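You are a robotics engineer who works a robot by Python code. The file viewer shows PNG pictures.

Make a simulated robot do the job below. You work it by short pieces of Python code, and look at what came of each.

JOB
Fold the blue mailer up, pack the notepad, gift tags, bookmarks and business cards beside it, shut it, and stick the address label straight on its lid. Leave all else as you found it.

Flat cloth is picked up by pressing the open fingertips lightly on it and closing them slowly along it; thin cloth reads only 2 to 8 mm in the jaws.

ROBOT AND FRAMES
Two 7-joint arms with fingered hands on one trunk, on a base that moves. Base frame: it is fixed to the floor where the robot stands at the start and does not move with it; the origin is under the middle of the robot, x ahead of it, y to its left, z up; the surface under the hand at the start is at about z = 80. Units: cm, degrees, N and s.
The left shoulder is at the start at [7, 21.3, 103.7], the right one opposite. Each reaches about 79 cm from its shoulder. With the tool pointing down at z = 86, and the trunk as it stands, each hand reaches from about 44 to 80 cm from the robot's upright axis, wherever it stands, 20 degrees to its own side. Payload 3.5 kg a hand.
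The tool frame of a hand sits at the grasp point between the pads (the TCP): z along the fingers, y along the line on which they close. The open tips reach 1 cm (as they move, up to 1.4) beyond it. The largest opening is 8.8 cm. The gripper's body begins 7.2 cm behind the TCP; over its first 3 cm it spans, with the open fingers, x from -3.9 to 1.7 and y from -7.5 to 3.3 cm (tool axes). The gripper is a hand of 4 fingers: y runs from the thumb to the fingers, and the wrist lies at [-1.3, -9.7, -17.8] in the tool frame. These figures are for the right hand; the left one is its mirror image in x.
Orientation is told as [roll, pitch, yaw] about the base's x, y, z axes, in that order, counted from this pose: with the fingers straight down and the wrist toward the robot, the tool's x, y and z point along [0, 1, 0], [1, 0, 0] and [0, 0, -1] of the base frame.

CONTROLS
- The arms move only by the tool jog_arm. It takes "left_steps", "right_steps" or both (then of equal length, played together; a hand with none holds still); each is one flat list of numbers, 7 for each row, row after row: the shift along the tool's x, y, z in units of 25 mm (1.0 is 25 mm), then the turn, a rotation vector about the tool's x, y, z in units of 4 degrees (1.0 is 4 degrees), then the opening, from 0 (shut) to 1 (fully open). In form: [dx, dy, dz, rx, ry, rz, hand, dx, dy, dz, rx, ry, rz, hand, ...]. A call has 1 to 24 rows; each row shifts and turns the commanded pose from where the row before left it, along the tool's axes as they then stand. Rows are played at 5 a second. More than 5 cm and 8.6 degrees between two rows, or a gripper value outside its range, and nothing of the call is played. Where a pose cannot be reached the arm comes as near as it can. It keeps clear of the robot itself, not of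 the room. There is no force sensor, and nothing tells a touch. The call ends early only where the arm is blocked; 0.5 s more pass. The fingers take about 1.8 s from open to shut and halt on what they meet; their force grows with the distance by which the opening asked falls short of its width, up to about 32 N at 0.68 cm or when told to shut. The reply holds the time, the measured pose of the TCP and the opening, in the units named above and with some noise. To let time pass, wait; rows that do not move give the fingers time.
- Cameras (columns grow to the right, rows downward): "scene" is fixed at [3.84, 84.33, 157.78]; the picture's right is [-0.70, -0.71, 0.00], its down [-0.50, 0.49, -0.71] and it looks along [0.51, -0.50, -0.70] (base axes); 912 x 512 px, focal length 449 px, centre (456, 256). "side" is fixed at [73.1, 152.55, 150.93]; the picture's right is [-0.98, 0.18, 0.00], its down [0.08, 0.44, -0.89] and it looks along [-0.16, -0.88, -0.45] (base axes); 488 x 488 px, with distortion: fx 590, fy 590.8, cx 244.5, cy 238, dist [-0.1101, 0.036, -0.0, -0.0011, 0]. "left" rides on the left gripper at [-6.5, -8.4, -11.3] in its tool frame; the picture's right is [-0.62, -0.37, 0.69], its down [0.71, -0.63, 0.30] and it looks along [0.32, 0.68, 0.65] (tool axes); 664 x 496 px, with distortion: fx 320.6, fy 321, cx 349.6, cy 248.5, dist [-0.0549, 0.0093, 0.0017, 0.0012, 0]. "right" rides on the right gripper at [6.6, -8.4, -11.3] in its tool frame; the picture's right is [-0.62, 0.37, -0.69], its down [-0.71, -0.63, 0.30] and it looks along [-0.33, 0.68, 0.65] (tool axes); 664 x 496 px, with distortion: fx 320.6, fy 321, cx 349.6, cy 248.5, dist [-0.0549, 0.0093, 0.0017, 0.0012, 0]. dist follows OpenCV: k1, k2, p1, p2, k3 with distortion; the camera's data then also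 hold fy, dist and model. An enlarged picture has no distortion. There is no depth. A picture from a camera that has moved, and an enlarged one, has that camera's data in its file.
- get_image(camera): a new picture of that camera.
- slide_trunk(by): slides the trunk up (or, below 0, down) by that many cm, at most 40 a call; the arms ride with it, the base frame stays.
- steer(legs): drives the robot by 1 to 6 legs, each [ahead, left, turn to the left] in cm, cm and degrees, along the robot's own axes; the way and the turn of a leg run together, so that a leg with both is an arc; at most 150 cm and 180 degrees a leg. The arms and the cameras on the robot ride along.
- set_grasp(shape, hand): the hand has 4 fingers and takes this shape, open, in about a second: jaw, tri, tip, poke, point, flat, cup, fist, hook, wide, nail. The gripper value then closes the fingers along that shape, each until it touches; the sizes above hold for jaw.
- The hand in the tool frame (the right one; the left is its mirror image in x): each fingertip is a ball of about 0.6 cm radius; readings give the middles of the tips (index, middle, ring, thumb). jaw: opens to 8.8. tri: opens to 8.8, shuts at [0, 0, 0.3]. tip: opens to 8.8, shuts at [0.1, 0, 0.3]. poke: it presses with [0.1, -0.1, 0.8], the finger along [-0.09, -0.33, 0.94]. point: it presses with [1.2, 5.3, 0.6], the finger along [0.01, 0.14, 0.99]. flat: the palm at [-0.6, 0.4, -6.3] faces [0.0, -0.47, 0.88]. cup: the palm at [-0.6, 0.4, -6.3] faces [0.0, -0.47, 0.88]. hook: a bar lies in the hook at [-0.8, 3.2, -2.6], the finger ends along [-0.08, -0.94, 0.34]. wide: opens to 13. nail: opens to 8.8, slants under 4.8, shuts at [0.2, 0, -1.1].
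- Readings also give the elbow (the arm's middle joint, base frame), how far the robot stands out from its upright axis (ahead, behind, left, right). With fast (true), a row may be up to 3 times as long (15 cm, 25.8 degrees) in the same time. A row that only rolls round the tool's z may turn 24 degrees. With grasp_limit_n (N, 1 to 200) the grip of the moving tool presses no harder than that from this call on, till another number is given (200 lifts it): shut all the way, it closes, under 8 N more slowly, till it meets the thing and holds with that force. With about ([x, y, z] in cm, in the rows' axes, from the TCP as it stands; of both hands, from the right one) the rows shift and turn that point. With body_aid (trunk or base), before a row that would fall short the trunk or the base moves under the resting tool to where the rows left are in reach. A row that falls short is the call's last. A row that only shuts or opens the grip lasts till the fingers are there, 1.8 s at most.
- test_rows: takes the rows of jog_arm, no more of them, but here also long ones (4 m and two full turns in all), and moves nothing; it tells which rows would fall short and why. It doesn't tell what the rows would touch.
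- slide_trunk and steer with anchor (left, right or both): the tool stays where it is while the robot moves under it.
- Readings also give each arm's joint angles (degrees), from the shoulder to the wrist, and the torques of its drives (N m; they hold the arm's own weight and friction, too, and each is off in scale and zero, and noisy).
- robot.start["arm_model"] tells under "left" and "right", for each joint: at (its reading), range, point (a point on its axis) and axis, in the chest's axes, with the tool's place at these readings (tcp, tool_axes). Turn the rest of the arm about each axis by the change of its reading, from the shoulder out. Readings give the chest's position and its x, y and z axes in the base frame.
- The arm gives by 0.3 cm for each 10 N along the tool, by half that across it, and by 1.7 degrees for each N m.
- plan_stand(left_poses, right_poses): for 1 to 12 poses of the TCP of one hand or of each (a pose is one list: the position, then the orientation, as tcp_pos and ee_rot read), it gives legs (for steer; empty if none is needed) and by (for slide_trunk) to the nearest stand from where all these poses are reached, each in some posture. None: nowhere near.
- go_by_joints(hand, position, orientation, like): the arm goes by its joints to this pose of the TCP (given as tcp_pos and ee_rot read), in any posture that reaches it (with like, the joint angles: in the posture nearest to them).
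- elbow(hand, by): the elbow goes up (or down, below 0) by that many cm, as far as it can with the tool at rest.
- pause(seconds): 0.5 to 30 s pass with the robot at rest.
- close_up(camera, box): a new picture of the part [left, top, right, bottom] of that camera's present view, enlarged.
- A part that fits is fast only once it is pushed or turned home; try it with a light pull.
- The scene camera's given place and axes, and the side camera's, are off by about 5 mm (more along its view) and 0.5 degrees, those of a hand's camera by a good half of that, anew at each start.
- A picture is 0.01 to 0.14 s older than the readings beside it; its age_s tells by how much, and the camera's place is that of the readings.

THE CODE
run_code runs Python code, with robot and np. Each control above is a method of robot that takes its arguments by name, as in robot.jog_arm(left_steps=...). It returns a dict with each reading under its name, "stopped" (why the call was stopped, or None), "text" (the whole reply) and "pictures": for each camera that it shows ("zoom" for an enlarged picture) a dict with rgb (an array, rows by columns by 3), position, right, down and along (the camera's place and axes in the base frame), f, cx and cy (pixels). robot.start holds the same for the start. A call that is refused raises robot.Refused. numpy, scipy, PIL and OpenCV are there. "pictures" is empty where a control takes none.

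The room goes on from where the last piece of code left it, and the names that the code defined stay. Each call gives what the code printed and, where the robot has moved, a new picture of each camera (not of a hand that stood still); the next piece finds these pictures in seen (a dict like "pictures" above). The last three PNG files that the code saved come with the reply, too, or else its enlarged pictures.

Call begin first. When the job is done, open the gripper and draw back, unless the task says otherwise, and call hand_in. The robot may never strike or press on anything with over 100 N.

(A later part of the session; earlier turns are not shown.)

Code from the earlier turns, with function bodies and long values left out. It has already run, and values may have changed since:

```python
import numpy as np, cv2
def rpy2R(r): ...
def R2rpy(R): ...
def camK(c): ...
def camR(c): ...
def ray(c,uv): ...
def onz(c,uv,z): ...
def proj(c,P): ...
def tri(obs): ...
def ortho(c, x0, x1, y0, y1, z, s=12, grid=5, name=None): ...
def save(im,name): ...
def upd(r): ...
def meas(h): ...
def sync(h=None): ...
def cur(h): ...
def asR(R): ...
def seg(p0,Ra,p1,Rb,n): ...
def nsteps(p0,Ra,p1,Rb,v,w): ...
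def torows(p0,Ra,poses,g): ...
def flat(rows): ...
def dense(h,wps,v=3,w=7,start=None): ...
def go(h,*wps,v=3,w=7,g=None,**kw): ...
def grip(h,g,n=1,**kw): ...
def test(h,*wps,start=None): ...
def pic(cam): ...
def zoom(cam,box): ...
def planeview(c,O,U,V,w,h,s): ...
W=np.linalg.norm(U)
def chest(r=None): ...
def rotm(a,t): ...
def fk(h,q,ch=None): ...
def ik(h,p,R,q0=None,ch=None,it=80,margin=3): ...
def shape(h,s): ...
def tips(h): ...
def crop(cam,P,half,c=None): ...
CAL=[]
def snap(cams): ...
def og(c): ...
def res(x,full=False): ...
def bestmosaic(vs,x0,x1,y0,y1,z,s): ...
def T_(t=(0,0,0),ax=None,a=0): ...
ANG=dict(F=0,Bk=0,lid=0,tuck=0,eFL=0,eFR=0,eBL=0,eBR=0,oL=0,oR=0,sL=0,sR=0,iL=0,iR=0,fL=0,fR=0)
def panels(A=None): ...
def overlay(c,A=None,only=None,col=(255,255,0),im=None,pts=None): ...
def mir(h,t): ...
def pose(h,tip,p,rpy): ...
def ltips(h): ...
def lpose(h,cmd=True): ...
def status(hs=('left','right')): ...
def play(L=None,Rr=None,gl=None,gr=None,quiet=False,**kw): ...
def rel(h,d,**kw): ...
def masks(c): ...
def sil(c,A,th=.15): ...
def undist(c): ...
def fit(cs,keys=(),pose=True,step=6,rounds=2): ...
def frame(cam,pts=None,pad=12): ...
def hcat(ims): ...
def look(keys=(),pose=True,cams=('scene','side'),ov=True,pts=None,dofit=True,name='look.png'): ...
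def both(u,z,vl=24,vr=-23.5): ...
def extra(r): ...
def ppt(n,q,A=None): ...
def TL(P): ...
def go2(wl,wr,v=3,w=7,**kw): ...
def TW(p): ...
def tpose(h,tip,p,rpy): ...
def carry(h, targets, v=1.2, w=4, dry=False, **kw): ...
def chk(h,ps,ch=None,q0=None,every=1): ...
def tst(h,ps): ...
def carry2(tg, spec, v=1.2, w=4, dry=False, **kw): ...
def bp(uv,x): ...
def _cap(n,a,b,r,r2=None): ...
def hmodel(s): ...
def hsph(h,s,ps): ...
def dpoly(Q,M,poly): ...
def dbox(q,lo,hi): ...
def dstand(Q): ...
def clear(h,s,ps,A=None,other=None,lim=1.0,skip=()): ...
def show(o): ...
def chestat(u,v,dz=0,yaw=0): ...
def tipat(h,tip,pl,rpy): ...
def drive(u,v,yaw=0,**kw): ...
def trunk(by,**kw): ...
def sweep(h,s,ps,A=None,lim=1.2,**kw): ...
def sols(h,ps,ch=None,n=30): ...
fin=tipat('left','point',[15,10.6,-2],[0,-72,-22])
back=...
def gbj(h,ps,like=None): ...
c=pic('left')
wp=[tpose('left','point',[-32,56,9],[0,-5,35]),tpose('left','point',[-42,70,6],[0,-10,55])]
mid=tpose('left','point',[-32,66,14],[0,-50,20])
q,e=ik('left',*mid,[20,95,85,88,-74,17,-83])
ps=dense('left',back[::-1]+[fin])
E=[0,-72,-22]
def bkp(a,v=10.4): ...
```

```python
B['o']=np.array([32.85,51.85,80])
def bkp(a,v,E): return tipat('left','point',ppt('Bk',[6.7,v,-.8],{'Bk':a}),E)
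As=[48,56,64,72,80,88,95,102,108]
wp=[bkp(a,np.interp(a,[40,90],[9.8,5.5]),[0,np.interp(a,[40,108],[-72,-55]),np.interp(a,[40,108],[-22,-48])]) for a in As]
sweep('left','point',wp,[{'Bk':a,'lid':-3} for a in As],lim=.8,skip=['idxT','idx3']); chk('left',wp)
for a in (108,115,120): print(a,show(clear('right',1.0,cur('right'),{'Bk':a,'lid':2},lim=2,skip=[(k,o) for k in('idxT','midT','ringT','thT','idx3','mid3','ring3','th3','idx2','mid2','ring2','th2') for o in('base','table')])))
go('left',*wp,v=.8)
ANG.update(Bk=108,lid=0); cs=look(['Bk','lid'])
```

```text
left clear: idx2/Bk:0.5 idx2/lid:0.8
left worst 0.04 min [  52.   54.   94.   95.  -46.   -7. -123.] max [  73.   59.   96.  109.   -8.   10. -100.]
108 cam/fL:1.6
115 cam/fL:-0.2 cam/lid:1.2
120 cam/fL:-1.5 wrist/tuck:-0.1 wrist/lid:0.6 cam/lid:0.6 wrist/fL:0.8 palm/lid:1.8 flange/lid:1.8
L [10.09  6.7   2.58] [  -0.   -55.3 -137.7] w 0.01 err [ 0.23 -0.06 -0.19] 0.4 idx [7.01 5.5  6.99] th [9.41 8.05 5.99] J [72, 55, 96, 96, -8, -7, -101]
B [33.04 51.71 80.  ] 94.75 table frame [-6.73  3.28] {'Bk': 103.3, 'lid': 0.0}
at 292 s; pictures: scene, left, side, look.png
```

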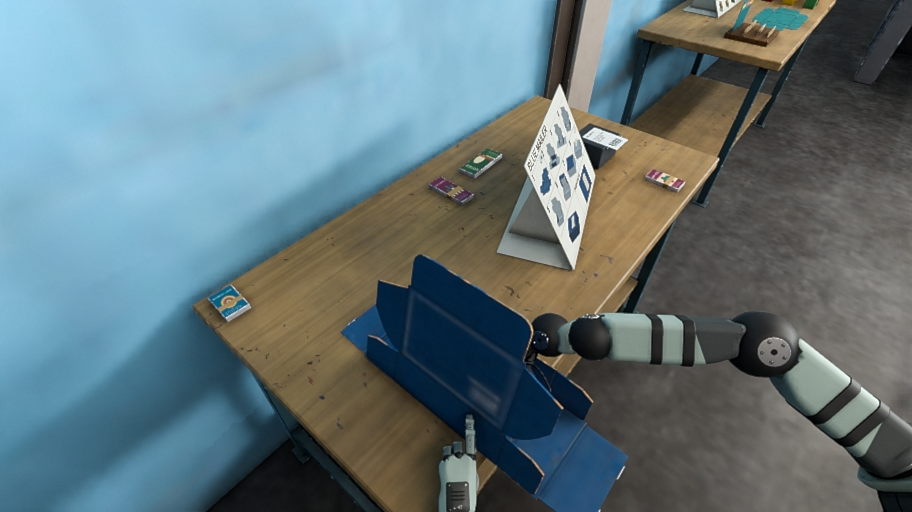

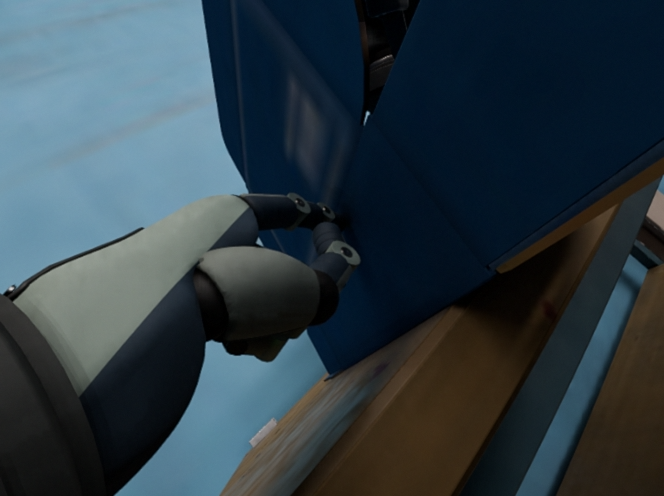

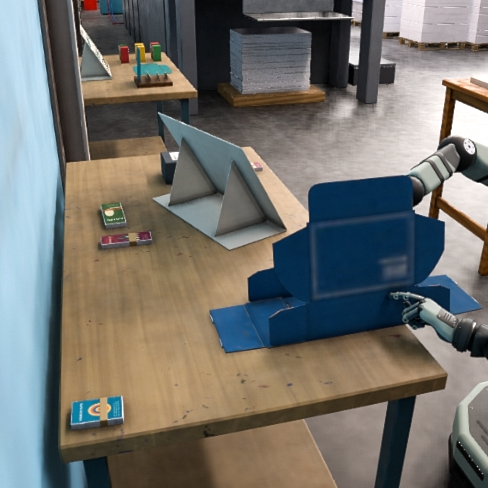

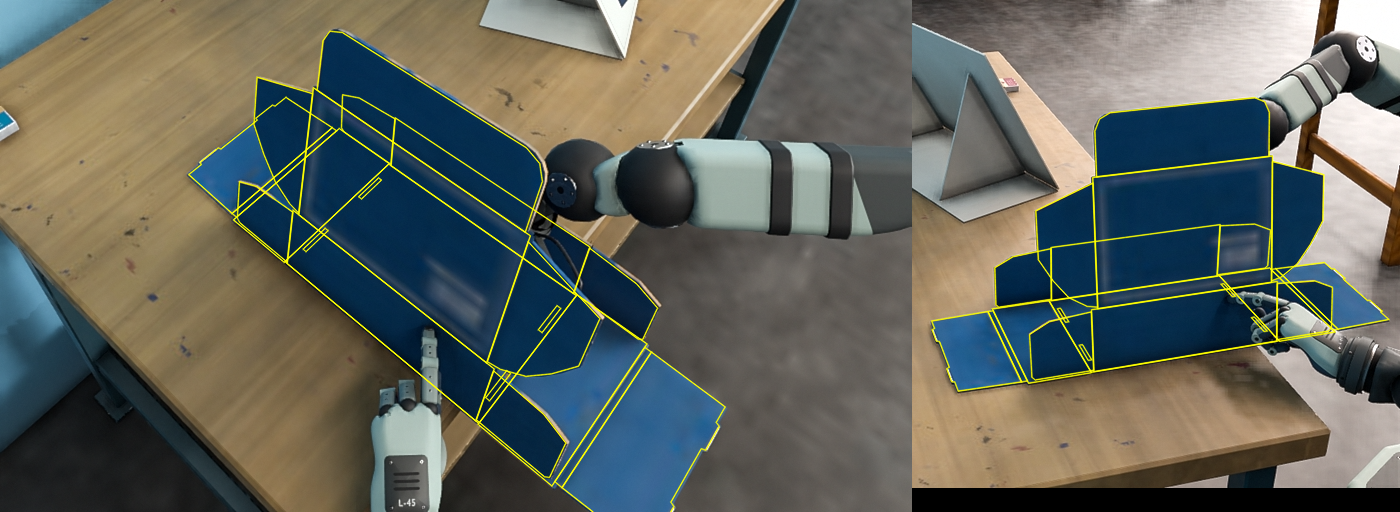

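```python
E=[0,-55,-48]
go('left',*[bkp(a,5.5,E) for a in (95,85,75,65)],tipat('left','point',[14.5,7,5.5],E),v=1.2)
ANG.update(Bk=68,lid=-3); cs=look(['Bk','lid'])
best=[]
for yaw in (-90,-80,-70,-60,-50,-40):
  for roll in (0,8,16,24):
    for u in (-5.5,-4.5,-3.5,-2.5):
      for v in (0,3.5):
        ps=pose('right','tcp',[u,v,1.1],[roll,-1,yaw])
        n,Q,r=hsph('right',1.0,ps); q=Lc(Q); P=panels({'F':84})
        dF=min((dpoly(q,*P[k])-r-.15).min() for k in('F','eFL'))
        if dF<.1: continue
        mx=90
        for la in range(0,-60,-3):
            P=panels({'Bk':136,'lid':la})
            if min((dpoly(q,*P[k])-r-.15).min() for k in('lid','tuck','fL','fR'))>0 and ((q-P['lid'][0][:3,3])@P['lid'][0][:3,2]>0)[np.abs(q[:,1])<11].all(): break
        best.append((la,round(dF,1),yaw,roll,u,v))
best.sort(reverse=True); print(best[:12])
```

```text
L [17.69  8.3   1.05] [   0.1  -54.8 -137.8] w 8.06 err [ 0.17  0.05 -0.48] 0.3 idx [14.8  7.1  5.3] th [16.98  9.64  4.46] J [71, 64, 94, 95, -11, -18, -100]
B [32.94 51.83 80.  ] 95.01 table frame [-6.82  3.41] {'Bk': 68.7, 'lid': -0.5}
[(-6, np.float64(0.2), -40, 16, -3.5, 3.5), (-6, np.float64(0.2), -40, 16, -3.5, 0), (-9, np.float64(0.7), -40, 16, -2.5, 3.5), (-9, np.float64(0.7), -40, 16, -2.5, 0), (-9, np.float64(0.2), -40, 8, -3.5, 3.5), (-9, np.float64(0.2), -40, 8, -3.5, 0), (-12, np.float64(0.2), -40, 0, -3.5, 3.5), (-12, np.float64(0.2), -40, 0, -3.5, 0), (-15, np.float64(1.2), -40, 8, -2.5, 3.5), (-15, np.float64(1.2), -40, 8, -2.5, 0), (-15, np.float64(0.8), -50, 8, -3.5, 3.5), (-15, np.float64(0.8), -50, 8, -3.5, 0)]
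at 297 s; pictures: scene, left, side, look.png
```

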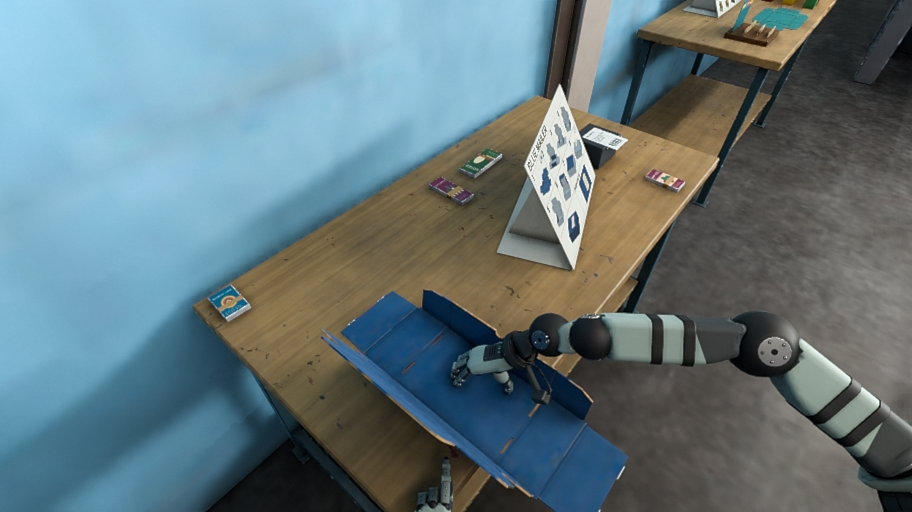

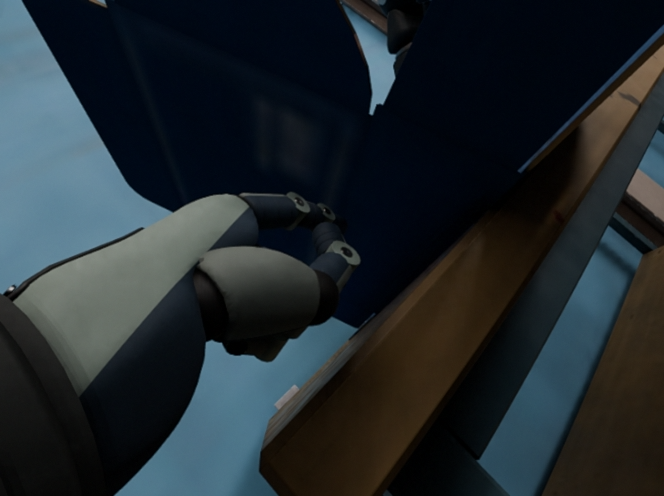

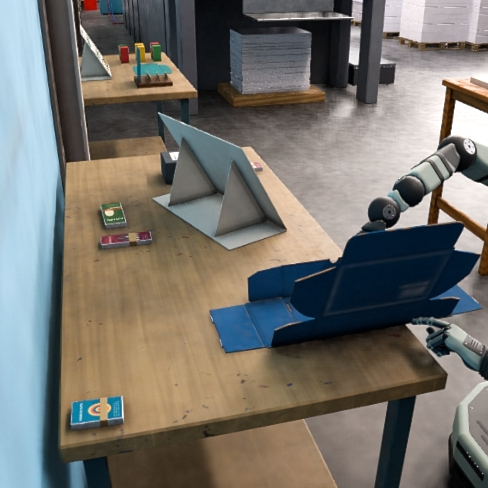

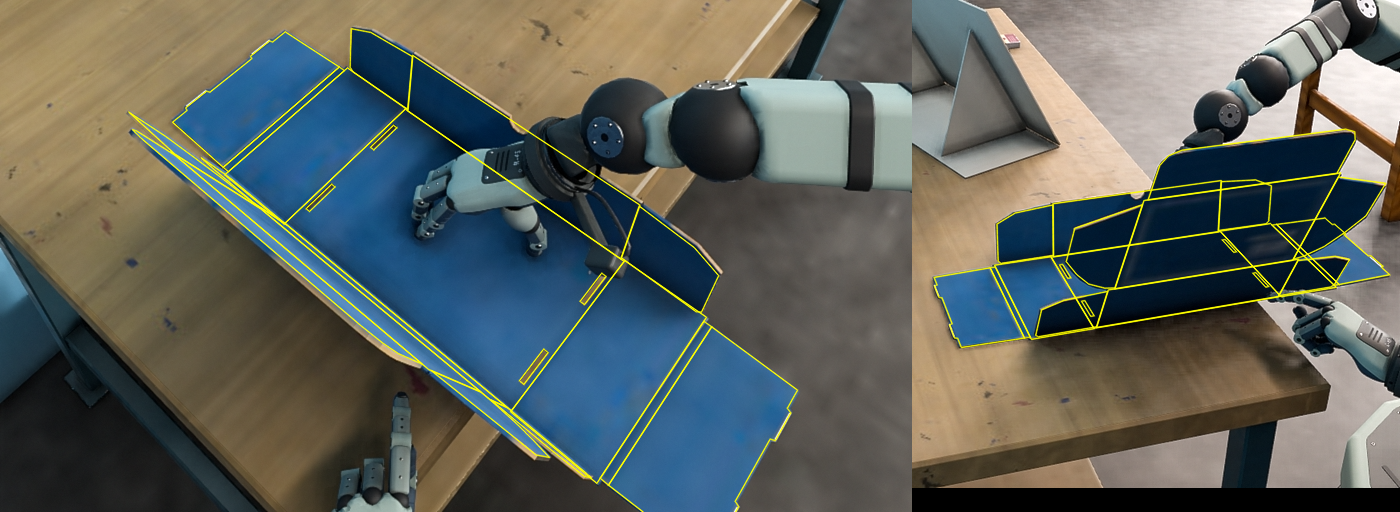

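```python
h10=r'''
def sil(c,A,th=.15):
    im=np.zeros(c['rgb'].shape[:2],np.uint8); Rc=camR(c); cp=Lc(c['position'])
    for n,(M,p) in panels(A).items():
        if n.startswith('slot'): continue
        s=np.sign((cp-M[:3,3])@M[:3,2])
        q=W(p+M[:3,2]*(th*s)+[0,0,.05]); d=(q-c['position'])@Rc
        if (d[:,2]<1).any(): continue
        uv=d[:,:2]/d[:,2:]*c['f']+[c['cx'],c['cy']]
        cv2.fillPoly(im,[(np.clip(uv,-5e4,5e4)*16).astype(np.int32)],255,cv2.LINE_AA,4)
    return im
TIPSKIP=[(k,o) for k in('idxT','midT','ringT','thT','idx3','mid3','ring3','th3','idx2','mid2','ring2','th2') for o in('base','table')]
def sweep(h,s,ps,A=None,lim=1.2,**kw):
    o={}
    for i,p in enumerate(ps):
        for k,v in clear(h,s,p,A[i] if isinstance(A,list) else A,lim=lim,**kw).items(): o[k]=min(v,o.get(k,9))
    print(h,'clear:',show(o))
def tipat(h,tip,pl,rpy): return tpose(h,tip,TL(W(pl)),rpy)
'''
open('h10.py','w').write(h10); exec(h10)
fit(cs,['F','Bk','lid'])
rel('right',[0,0,2.5],quiet=True)
EH=[6,-1,-42]
go('right',pose('right','tcp',[-3.1,3,2.2],EH),pose('right','tcp',[-3.1,3,1.7],EH),quiet=True,v=1.5); rel('right',[0,0,-1.45],v=.3)
def bkp(a,v,E): return tipat('left','point',ppt('Bk',[6.7,v,-.8],{'Bk':a}),E)
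As=list(range(66,134,6))+[135]
wp=[bkp(a,3.5,[0,np.interp(a,[66,135],[-55,-42]),-55]) for a in As]
sweep('left','point',wp,[{'Bk':a,'lid':0} for a in As],lim=.8,skip=['idxT','idx3']); chk('left',wp)
go('left',*wp,v=.8)
c1=[frame('scene',pad=40),frame('side',pad=40)]
go('left',*wp[-2:1:-1],v=1.5)
ANG.update(Bk=130,lid=-10); fit(c1,['Bk','lid']); save(hcat([overlay(c) for c in c1]),'a.png')
ANG.update(Bk=88,lid=0); cs=look(['Bk','lid','F'])
```

```text
B [32.94 51.98 80.  ] 95.13 table frame [-6.81  3.56] {'F': 81.0, 'Bk': 68.7, 'lid': -0.5}
R [-3.19  2.81  1.02] [  5.5  -2.1 -42.3] w 8.71 err [-0.09 -0.19  0.77] 1.3 idx [ 0.81 -0.21  1.06] th [-7.01  6.25  0.75] J [114, 6, 44, 49, 17, -42, -56]
left clear: 
left worst 0.05 min [ 74.  46.  90.  78.  -7. -30. -98.] max [ 85.  52.  95.  84.   9. -16. -96.]
L [7.87 4.78 1.94] [  -0.3  -42.1 -145. ] w 0.01 err [ 0.06 -0.04 -0.31] 0.3 idx [4.02 3.5  5.63] th [6.73 5.74 5.35] J [85, 47, 90, 84, 8, -16, -96]
L [13.63  4.52  2.25] [   0.5  -52.3 -145.5] w 8.08 err [ 0.02  0.08 -0.41] 0.6 idx [10.22  3.73  6.49] th [12.97  5.86  5.66] J [76, 52, 95, 81, -3, -27, -99]
B [32.94 51.77 80.  ] 94.79 table frame [-6.83  3.35] {'Bk': 140.5, 'lid': -13.0}
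B [32.94 51.77 80.  ] 94.87 table frame [-6.83  3.35] {'Bk': 92.1, 'lid': -1.5, 'F': 82.5}
at 312 s; pictures: scene, right, left, side, a.png, look.png
```

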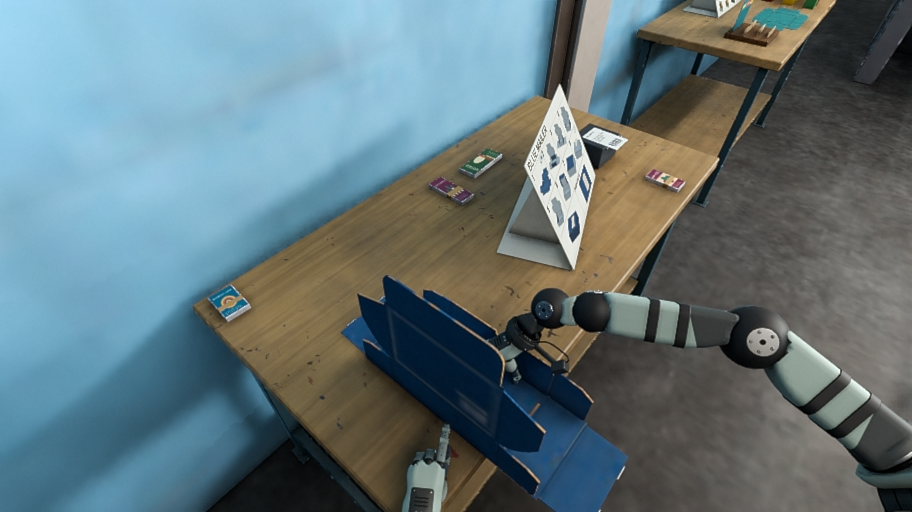

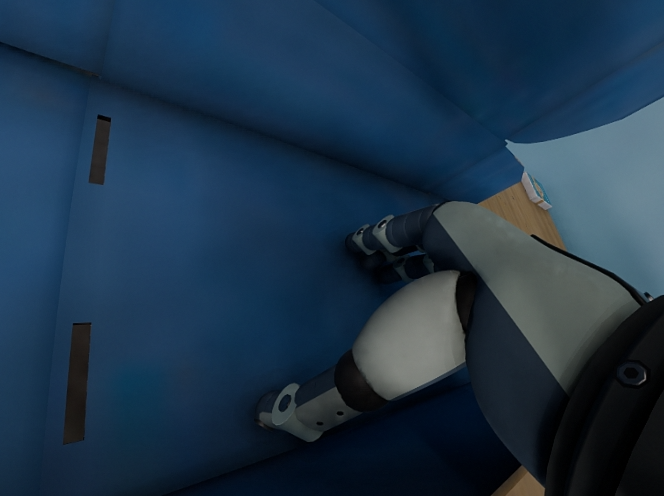

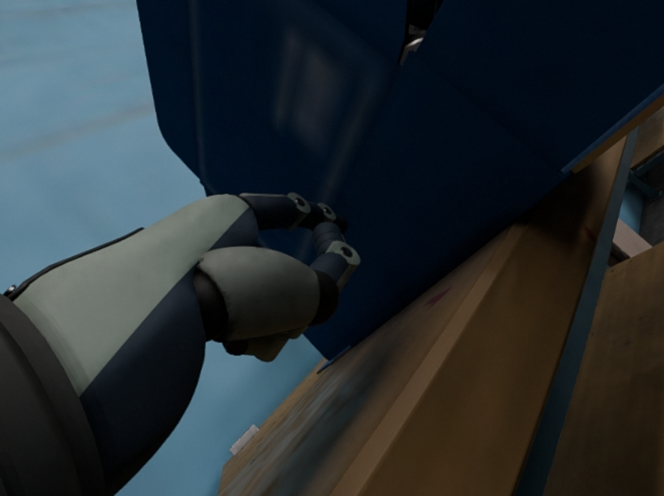

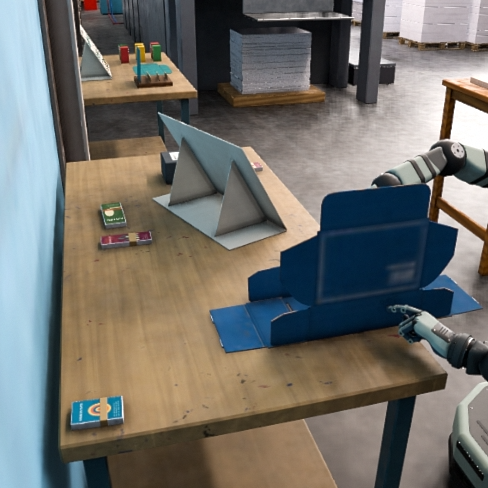

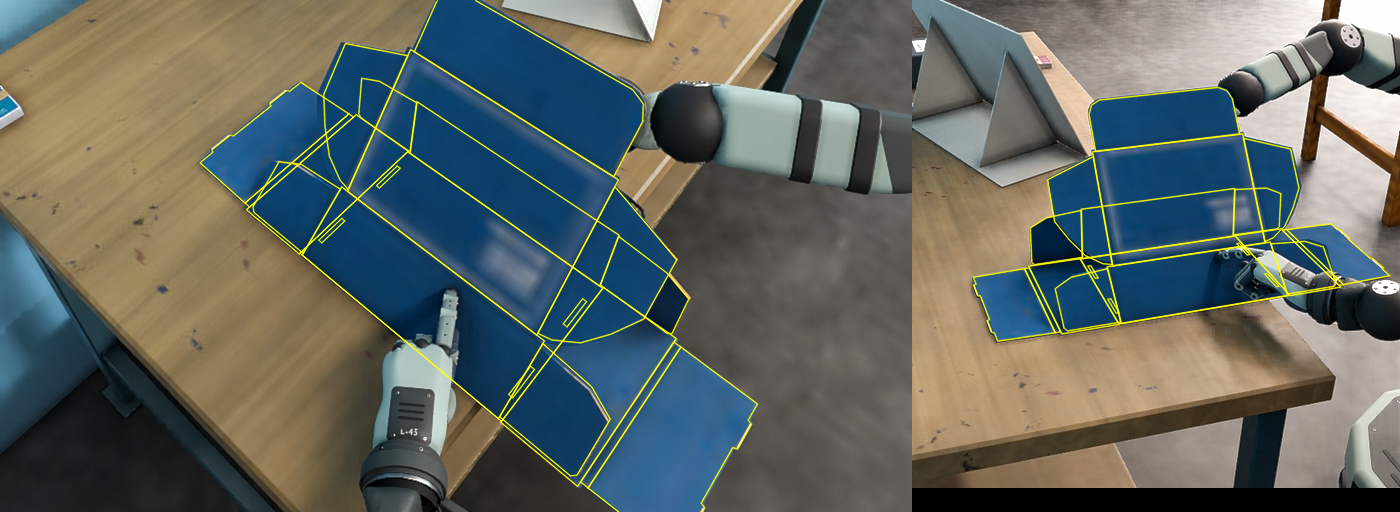

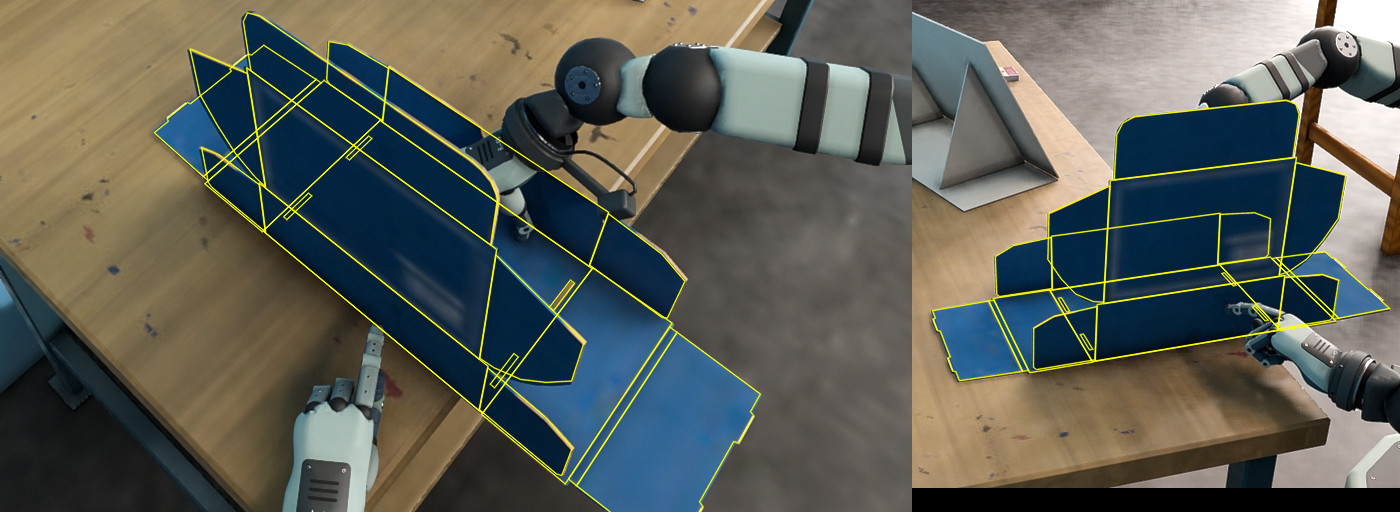

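```python
ANG.update(Bk=91,lid=0,F=82)
def earp(h,n,a,E,r=6.4,z=3.6,off=-.8):
    s=1 if n[2]=='L' else -1; x=z if n[1]=='B' else -z
    return tipat(h,'point',ppt(n,[x,s*r,off],{n:a}),E)
As=[-12]+list(range(0,137,8))
wp=[earp('left','eBL',a,[0,-35,np.interp(a,[0,60,136],[-35,-20,8])]) for a in As]
pre=[tipat('left','point',[13,8,6],[0,-48,-48]),tipat('left','point',[13,16,4.5],[0,-38,-38])]
ps=dense('left',pre+wp[:1]); sweep('left','point',ps)
sweep('left','point',wp,[{'eBL':max(a,0)} for a in As],skip=['idxT','idx3'],other=('right',1.0,cur('right'))); chk('left',ps+wp); tst('left',pre+wp)
```

```text
left clear: 
left clear: idx2/eBL:0.7 palm/fL:1.1
left worst 0.04 min [ 77.  -4.  54.  91.  -2. -19. -98.] max [124.  79.  94. 140.  81.  65.  36.]
left every row is in reach
at 314 s; pictures: scene, side
```

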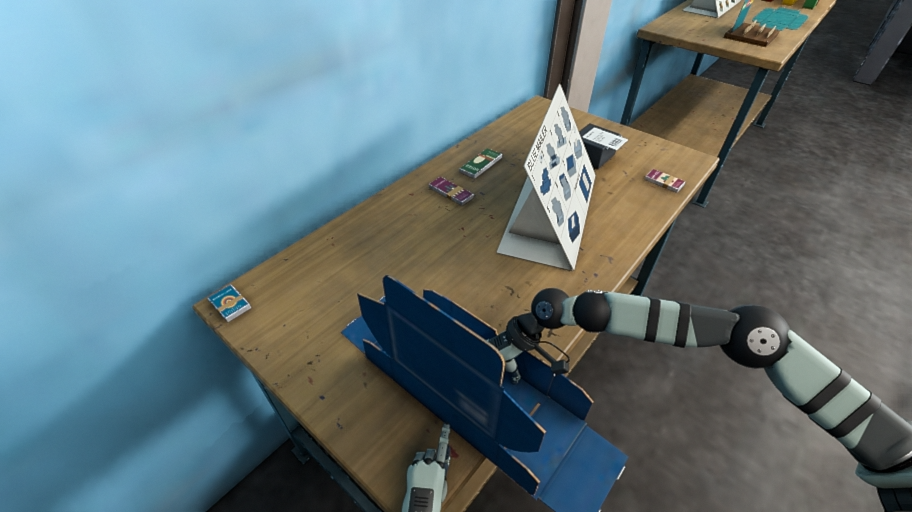

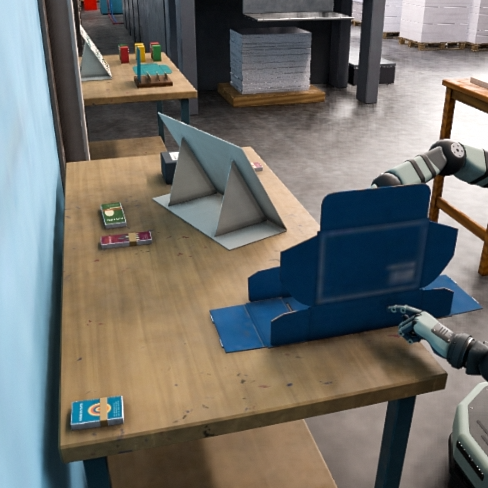

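```python
play(L=ps,quiet=True)
go('left',*wp[1:17],v=.9)
c1=[frame('scene',pad=30),frame('side',pad=30),pic('right')]
go('left',*wp[15:7:-1],v=1.5)
ANG.update(eBL=80); cs=[frame('scene'),frame('side'),pic('right')]; fit(cs[:2],['Bk','eBL'])
save(hcat([overlay(c1[2],{'eBL':120}),overlay(cs[2]),overlay(cs[1])]),'a.png')
```

```text
L [ 3.17 13.82  0.57] [  0.1 -34.8 -88. ] w 0.0 err [ 0.09 -0.11 -0.37] 0.2 idx [2.24 9.58 3.38] th [ 1.74 12.95  3.9 ] J [122, 3, 60, 114, 84, 48, 32]
L [ 5.88 19.94  0.42] [   0.4  -34.8 -111.5] w 8.05 err [ 0.1  -0.03 -0.54] 0.4 idx [ 3.22 16.41  3.42] th [ 4.21 19.72  3.74] J [131, 34, 45, 137, 22, 58, -34]
B [32.94 51.77 80.  ] 94.87 table frame [-6.83  3.35] {'Bk': 86.7, 'eBL': 80.0}
at 328 s; pictures: scene, left, side, a.png
```

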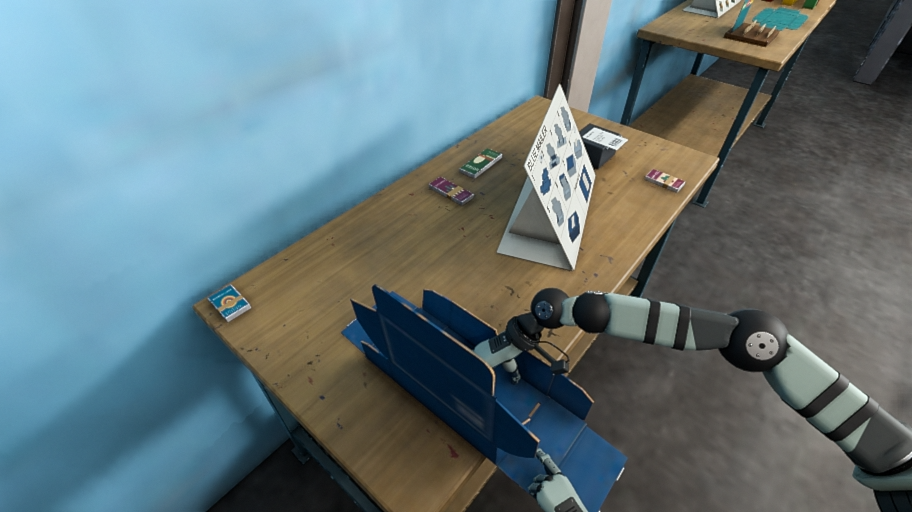

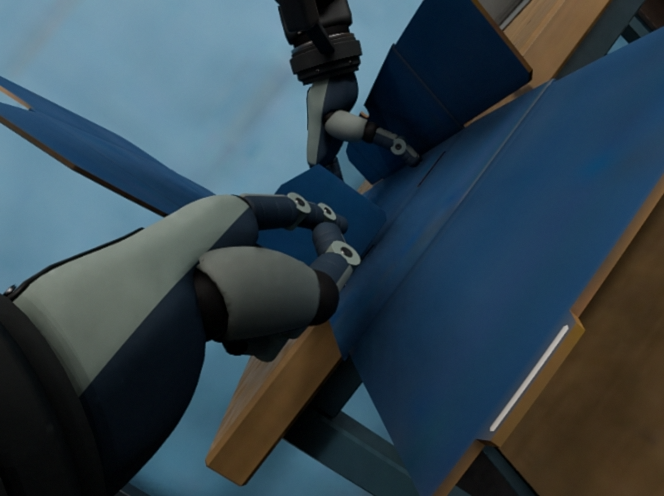

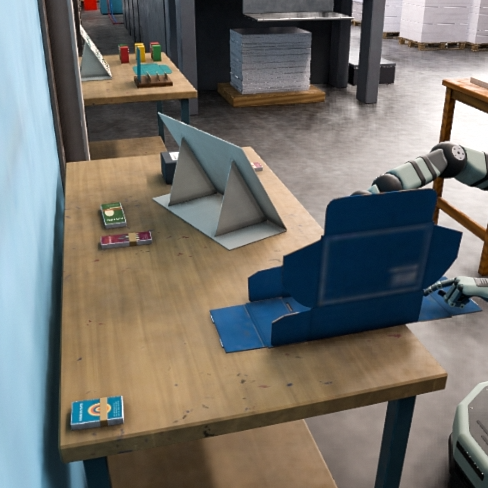

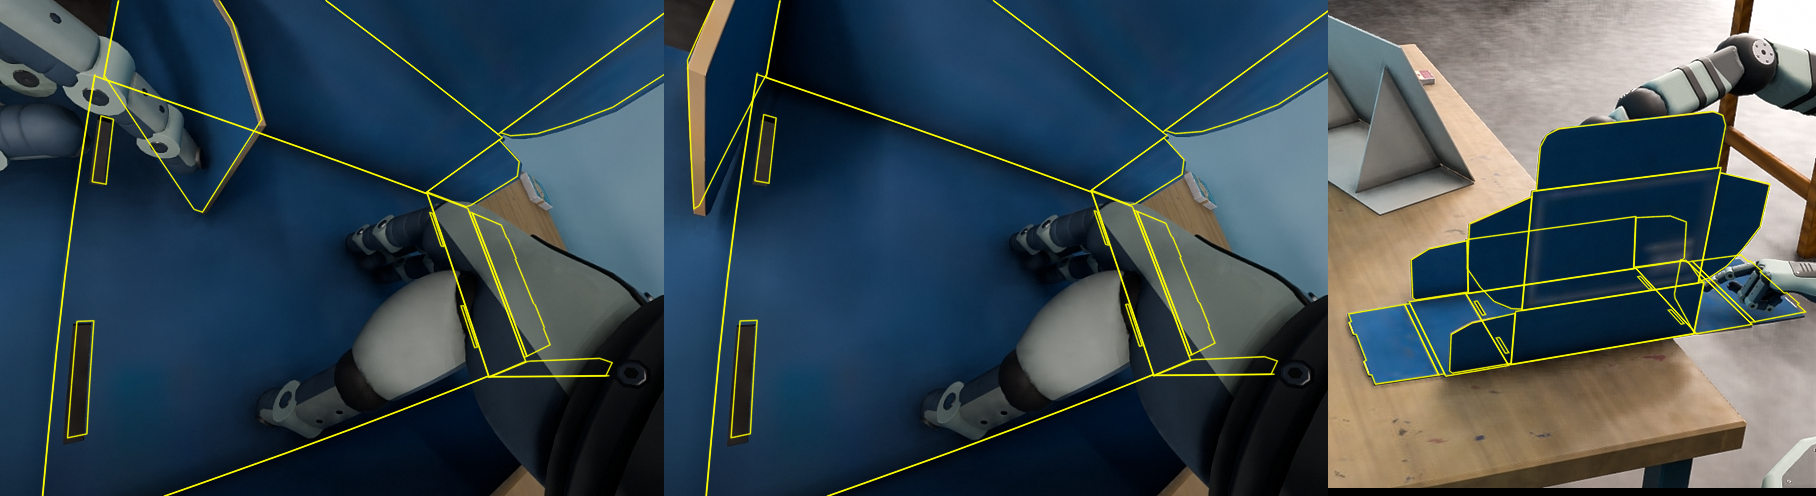

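```python
go('left',tipat('left','point',[3,22,12],[0,-20,-10]),quiet=True)
rel('right',[0,0,2],quiet=True); go('right',pose('right','tcp',[-3,3,12],[0,0,-40]),pose('right','tcp',[-18,2,13],[0,-10,-30]),quiet=True)
shape('right','point'); shape('left','jaw')
EHL=[0,-1,-78]
wp=[pose('left','tcp',[1.5,14,12],EHL),pose('left','tcp',[2,0,11],EHL),pose('left','tcp',[2,0,1.7],EHL)]
ps=dense('left',wp); sweep('left',1.0,ps,skip=TIPSKIP,other=('right','point',cur('right'))); chk('left',ps)
As=list(range(72,141,7))
def fwp(a): return pose('right','point',ppt('F',[-6.6,-1.8,-.75],{'F':a}),[0,-22,-22])
wpr=[fwp(a) for a in As]
sweep('right','point',wpr,[{'F':max(a,82)} for a in As],skip=['idxT','idx3'],other=('left',1.0,wp[-1])); chk('right',wpr)
```

```text
left clear: 
left worst 0.58 min [118. -20.  15.  33.  36. -50. -17.] max [155.  18.  64. 129.  66.   6.  14.]
right clear: idx2/F:0.9
right worst 0.17 min [ 97.  11.  56.  11.   0. -75. -81.] max [101.  13.  58.  25.   5. -62. -78.]
at 338 s; pictures: scene, right, left, side
```

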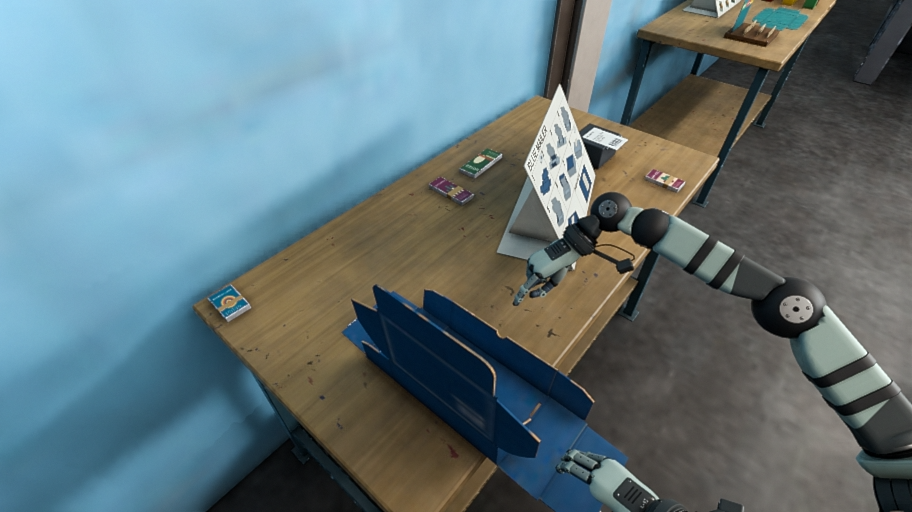

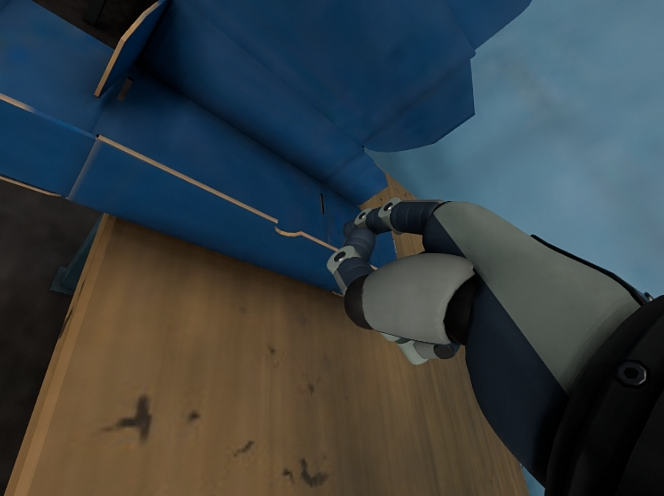

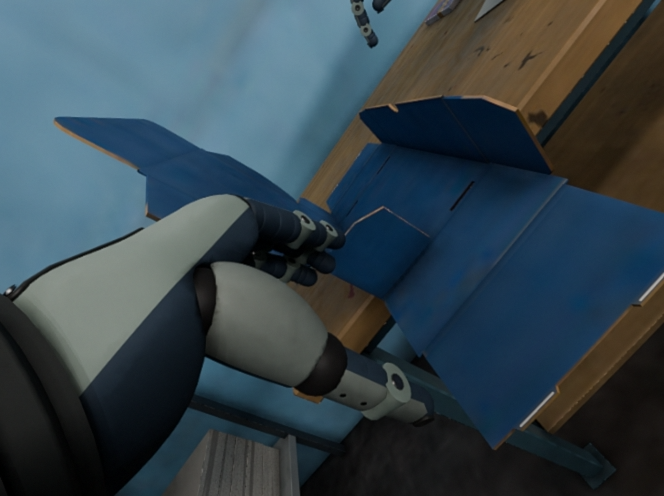

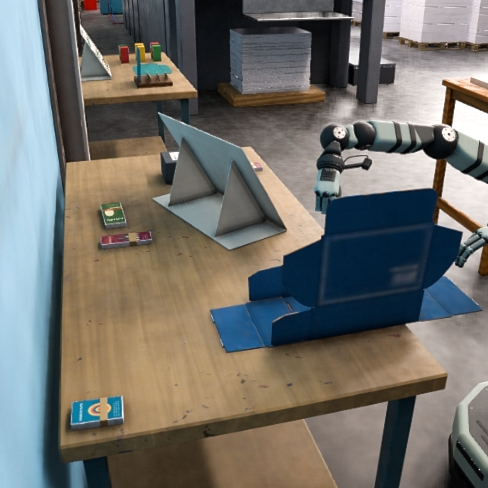

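```python
go('left',pose('left','tcp',[0,25,12],[0,-10,-85]),quiet=True)
drive(-70,3); trunk(4)
ps=dense('left',wp); sweep('left',1.0,ps,skip=TIPSKIP,other=('right','point',cur('right'))); chk('left',ps); chk('right',wpr)
play(L=ps,quiet=True); rel('left',[0,0,-1.4],v=.3)
go('right',pose('right','point',[-12.5,-1.8,10],[0,-22,-22]),pose('right','point',[-12,-1.8,6.3],[0,-22,-22]),quiet=True)
go('right',*wpr,v=1.0); c1=[frame('scene'),frame('side')]
go('right',*wpr[-2::-1],v=1.5)
ANG['F']=140; fit(c1,['F'],pose=False)
ANG['F']=90; cs=look(['F','Bk','lid'])
```

```text
drive None  [-69.81   3.16] -0.3
trunk None  97.11
left clear: 
left worst 0.01 min [123.  -8.  45.  61.  54. -21.  -6.] max [152.   3.  66. 111.  67.  -9.  20.]
right worst 0.02 min [110.  28.  45.  63.  -7. -48. -78.] max [112.  34.  47.  66.  -6. -40. -76.]
L [ 2.42 -0.09  1.01] [  0.2  -1.7 -78. ] w 8.09 err [ 0.42 -0.09  0.71] 0.7 idx [ 2.97 -4.96  0.95] th [1.36 4.87 0.75] J [122, -6, 45, 70, 54, -7, 1]
R [-9.06 -0.82  3.63] [  0.1 -22.3 -22.7] w 8.06 err [-0.24  0.21 -0.04] 0.7 idx [-4.49 -1.58  5.41] th [-7.06 -0.07  6.81] J [112, 28, 45, 67, -8, -38, -74]
R [-15.5   -1.07   4.6 ] [ -0.1 -22.  -22.4] w 8.06 err [ 0.22 -0.04  0.08] 0.4 idx [-10.53  -1.82   6.7 ] th [-13.48  -0.31   7.77] J [113, 34, 42, 64, -11, -47, -75]
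B [32.94 51.77 80.  ] 94.87 table frame [-6.83  3.35] {'F': 135.7}
B [33.04 52.02 80.  ] 95.29 table frame [-6.71  3.59] {'F': 64.7, 'Bk': 86.7, 'lid': -0.2}
at 358 s; pictures: scene, right, left, side, look.png
```

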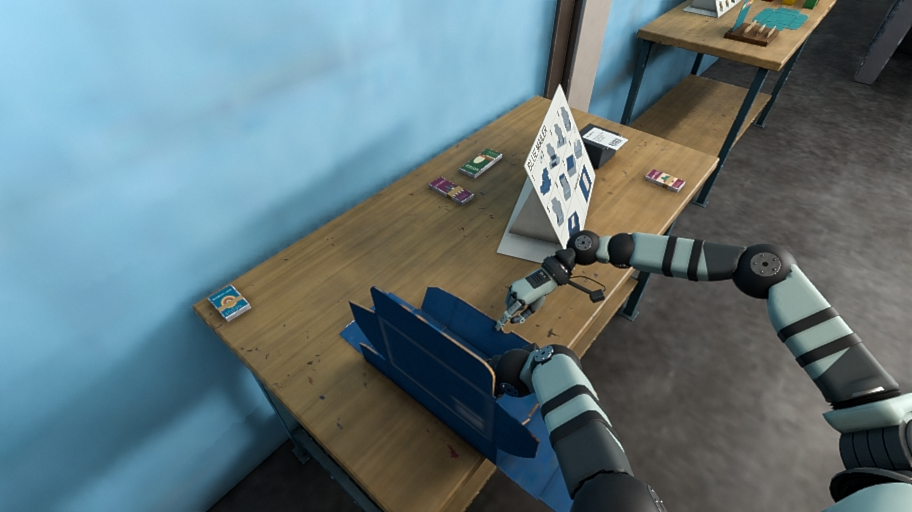

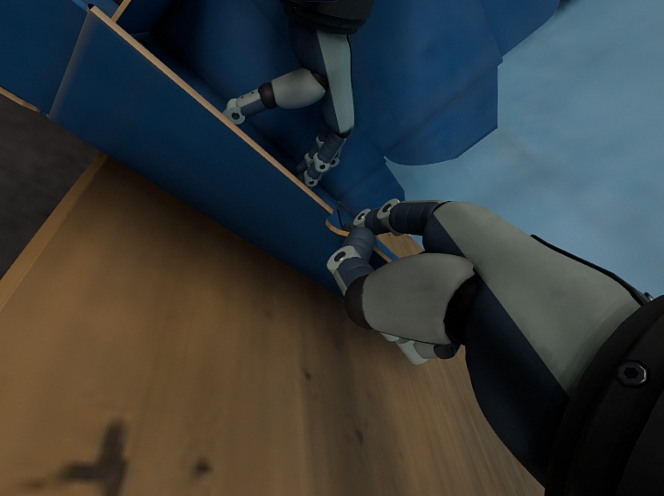

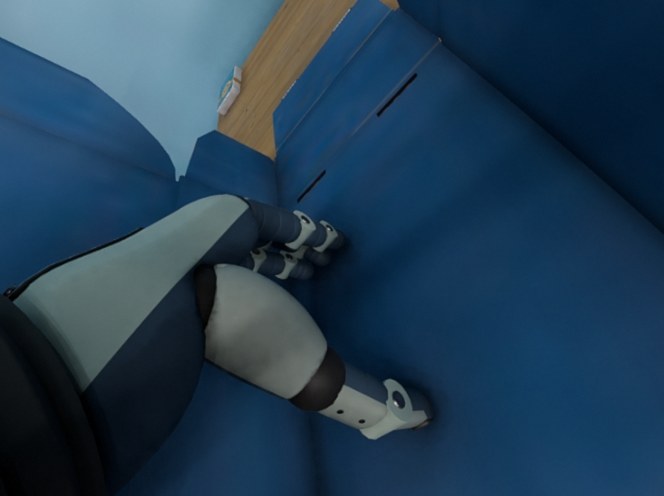

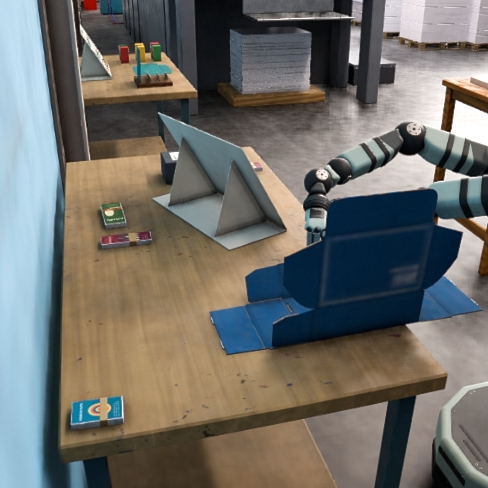

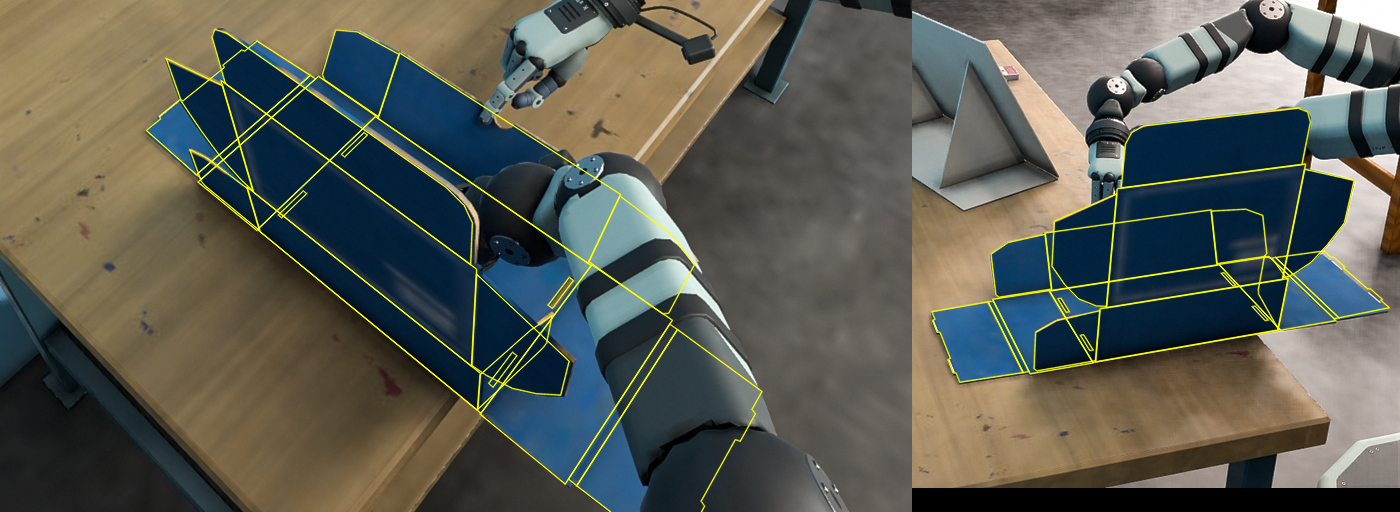

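```python
go('right',pose('right','point',[-9,-1.8,8],[0,-22,-22]),pose('right','point',[-9,-1.8,11],[0,-22,-22]),v=1)
ANG['F']=85; cs=look(['F'])
save(hcat([c1[0]['rgb'],c1[1]['rgb']]),'a.png')
```

```text
R [-13.62  -1.06   9.59] [  0.1 -22.1 -22.5] w 0.04 err [ 0.2  -0.03  0.24] 0.5 idx [-8.59 -1.79 11.63] th [-11.6   -0.31  12.77] J [117, 31, 44, 63, -9, -49, -71]
B [33.08 52.02 80.  ] 95.49 table frame [-6.67  3.58] {'F': 76.0}
at 363 s; pictures: scene, right, side, look.png, a.png
```

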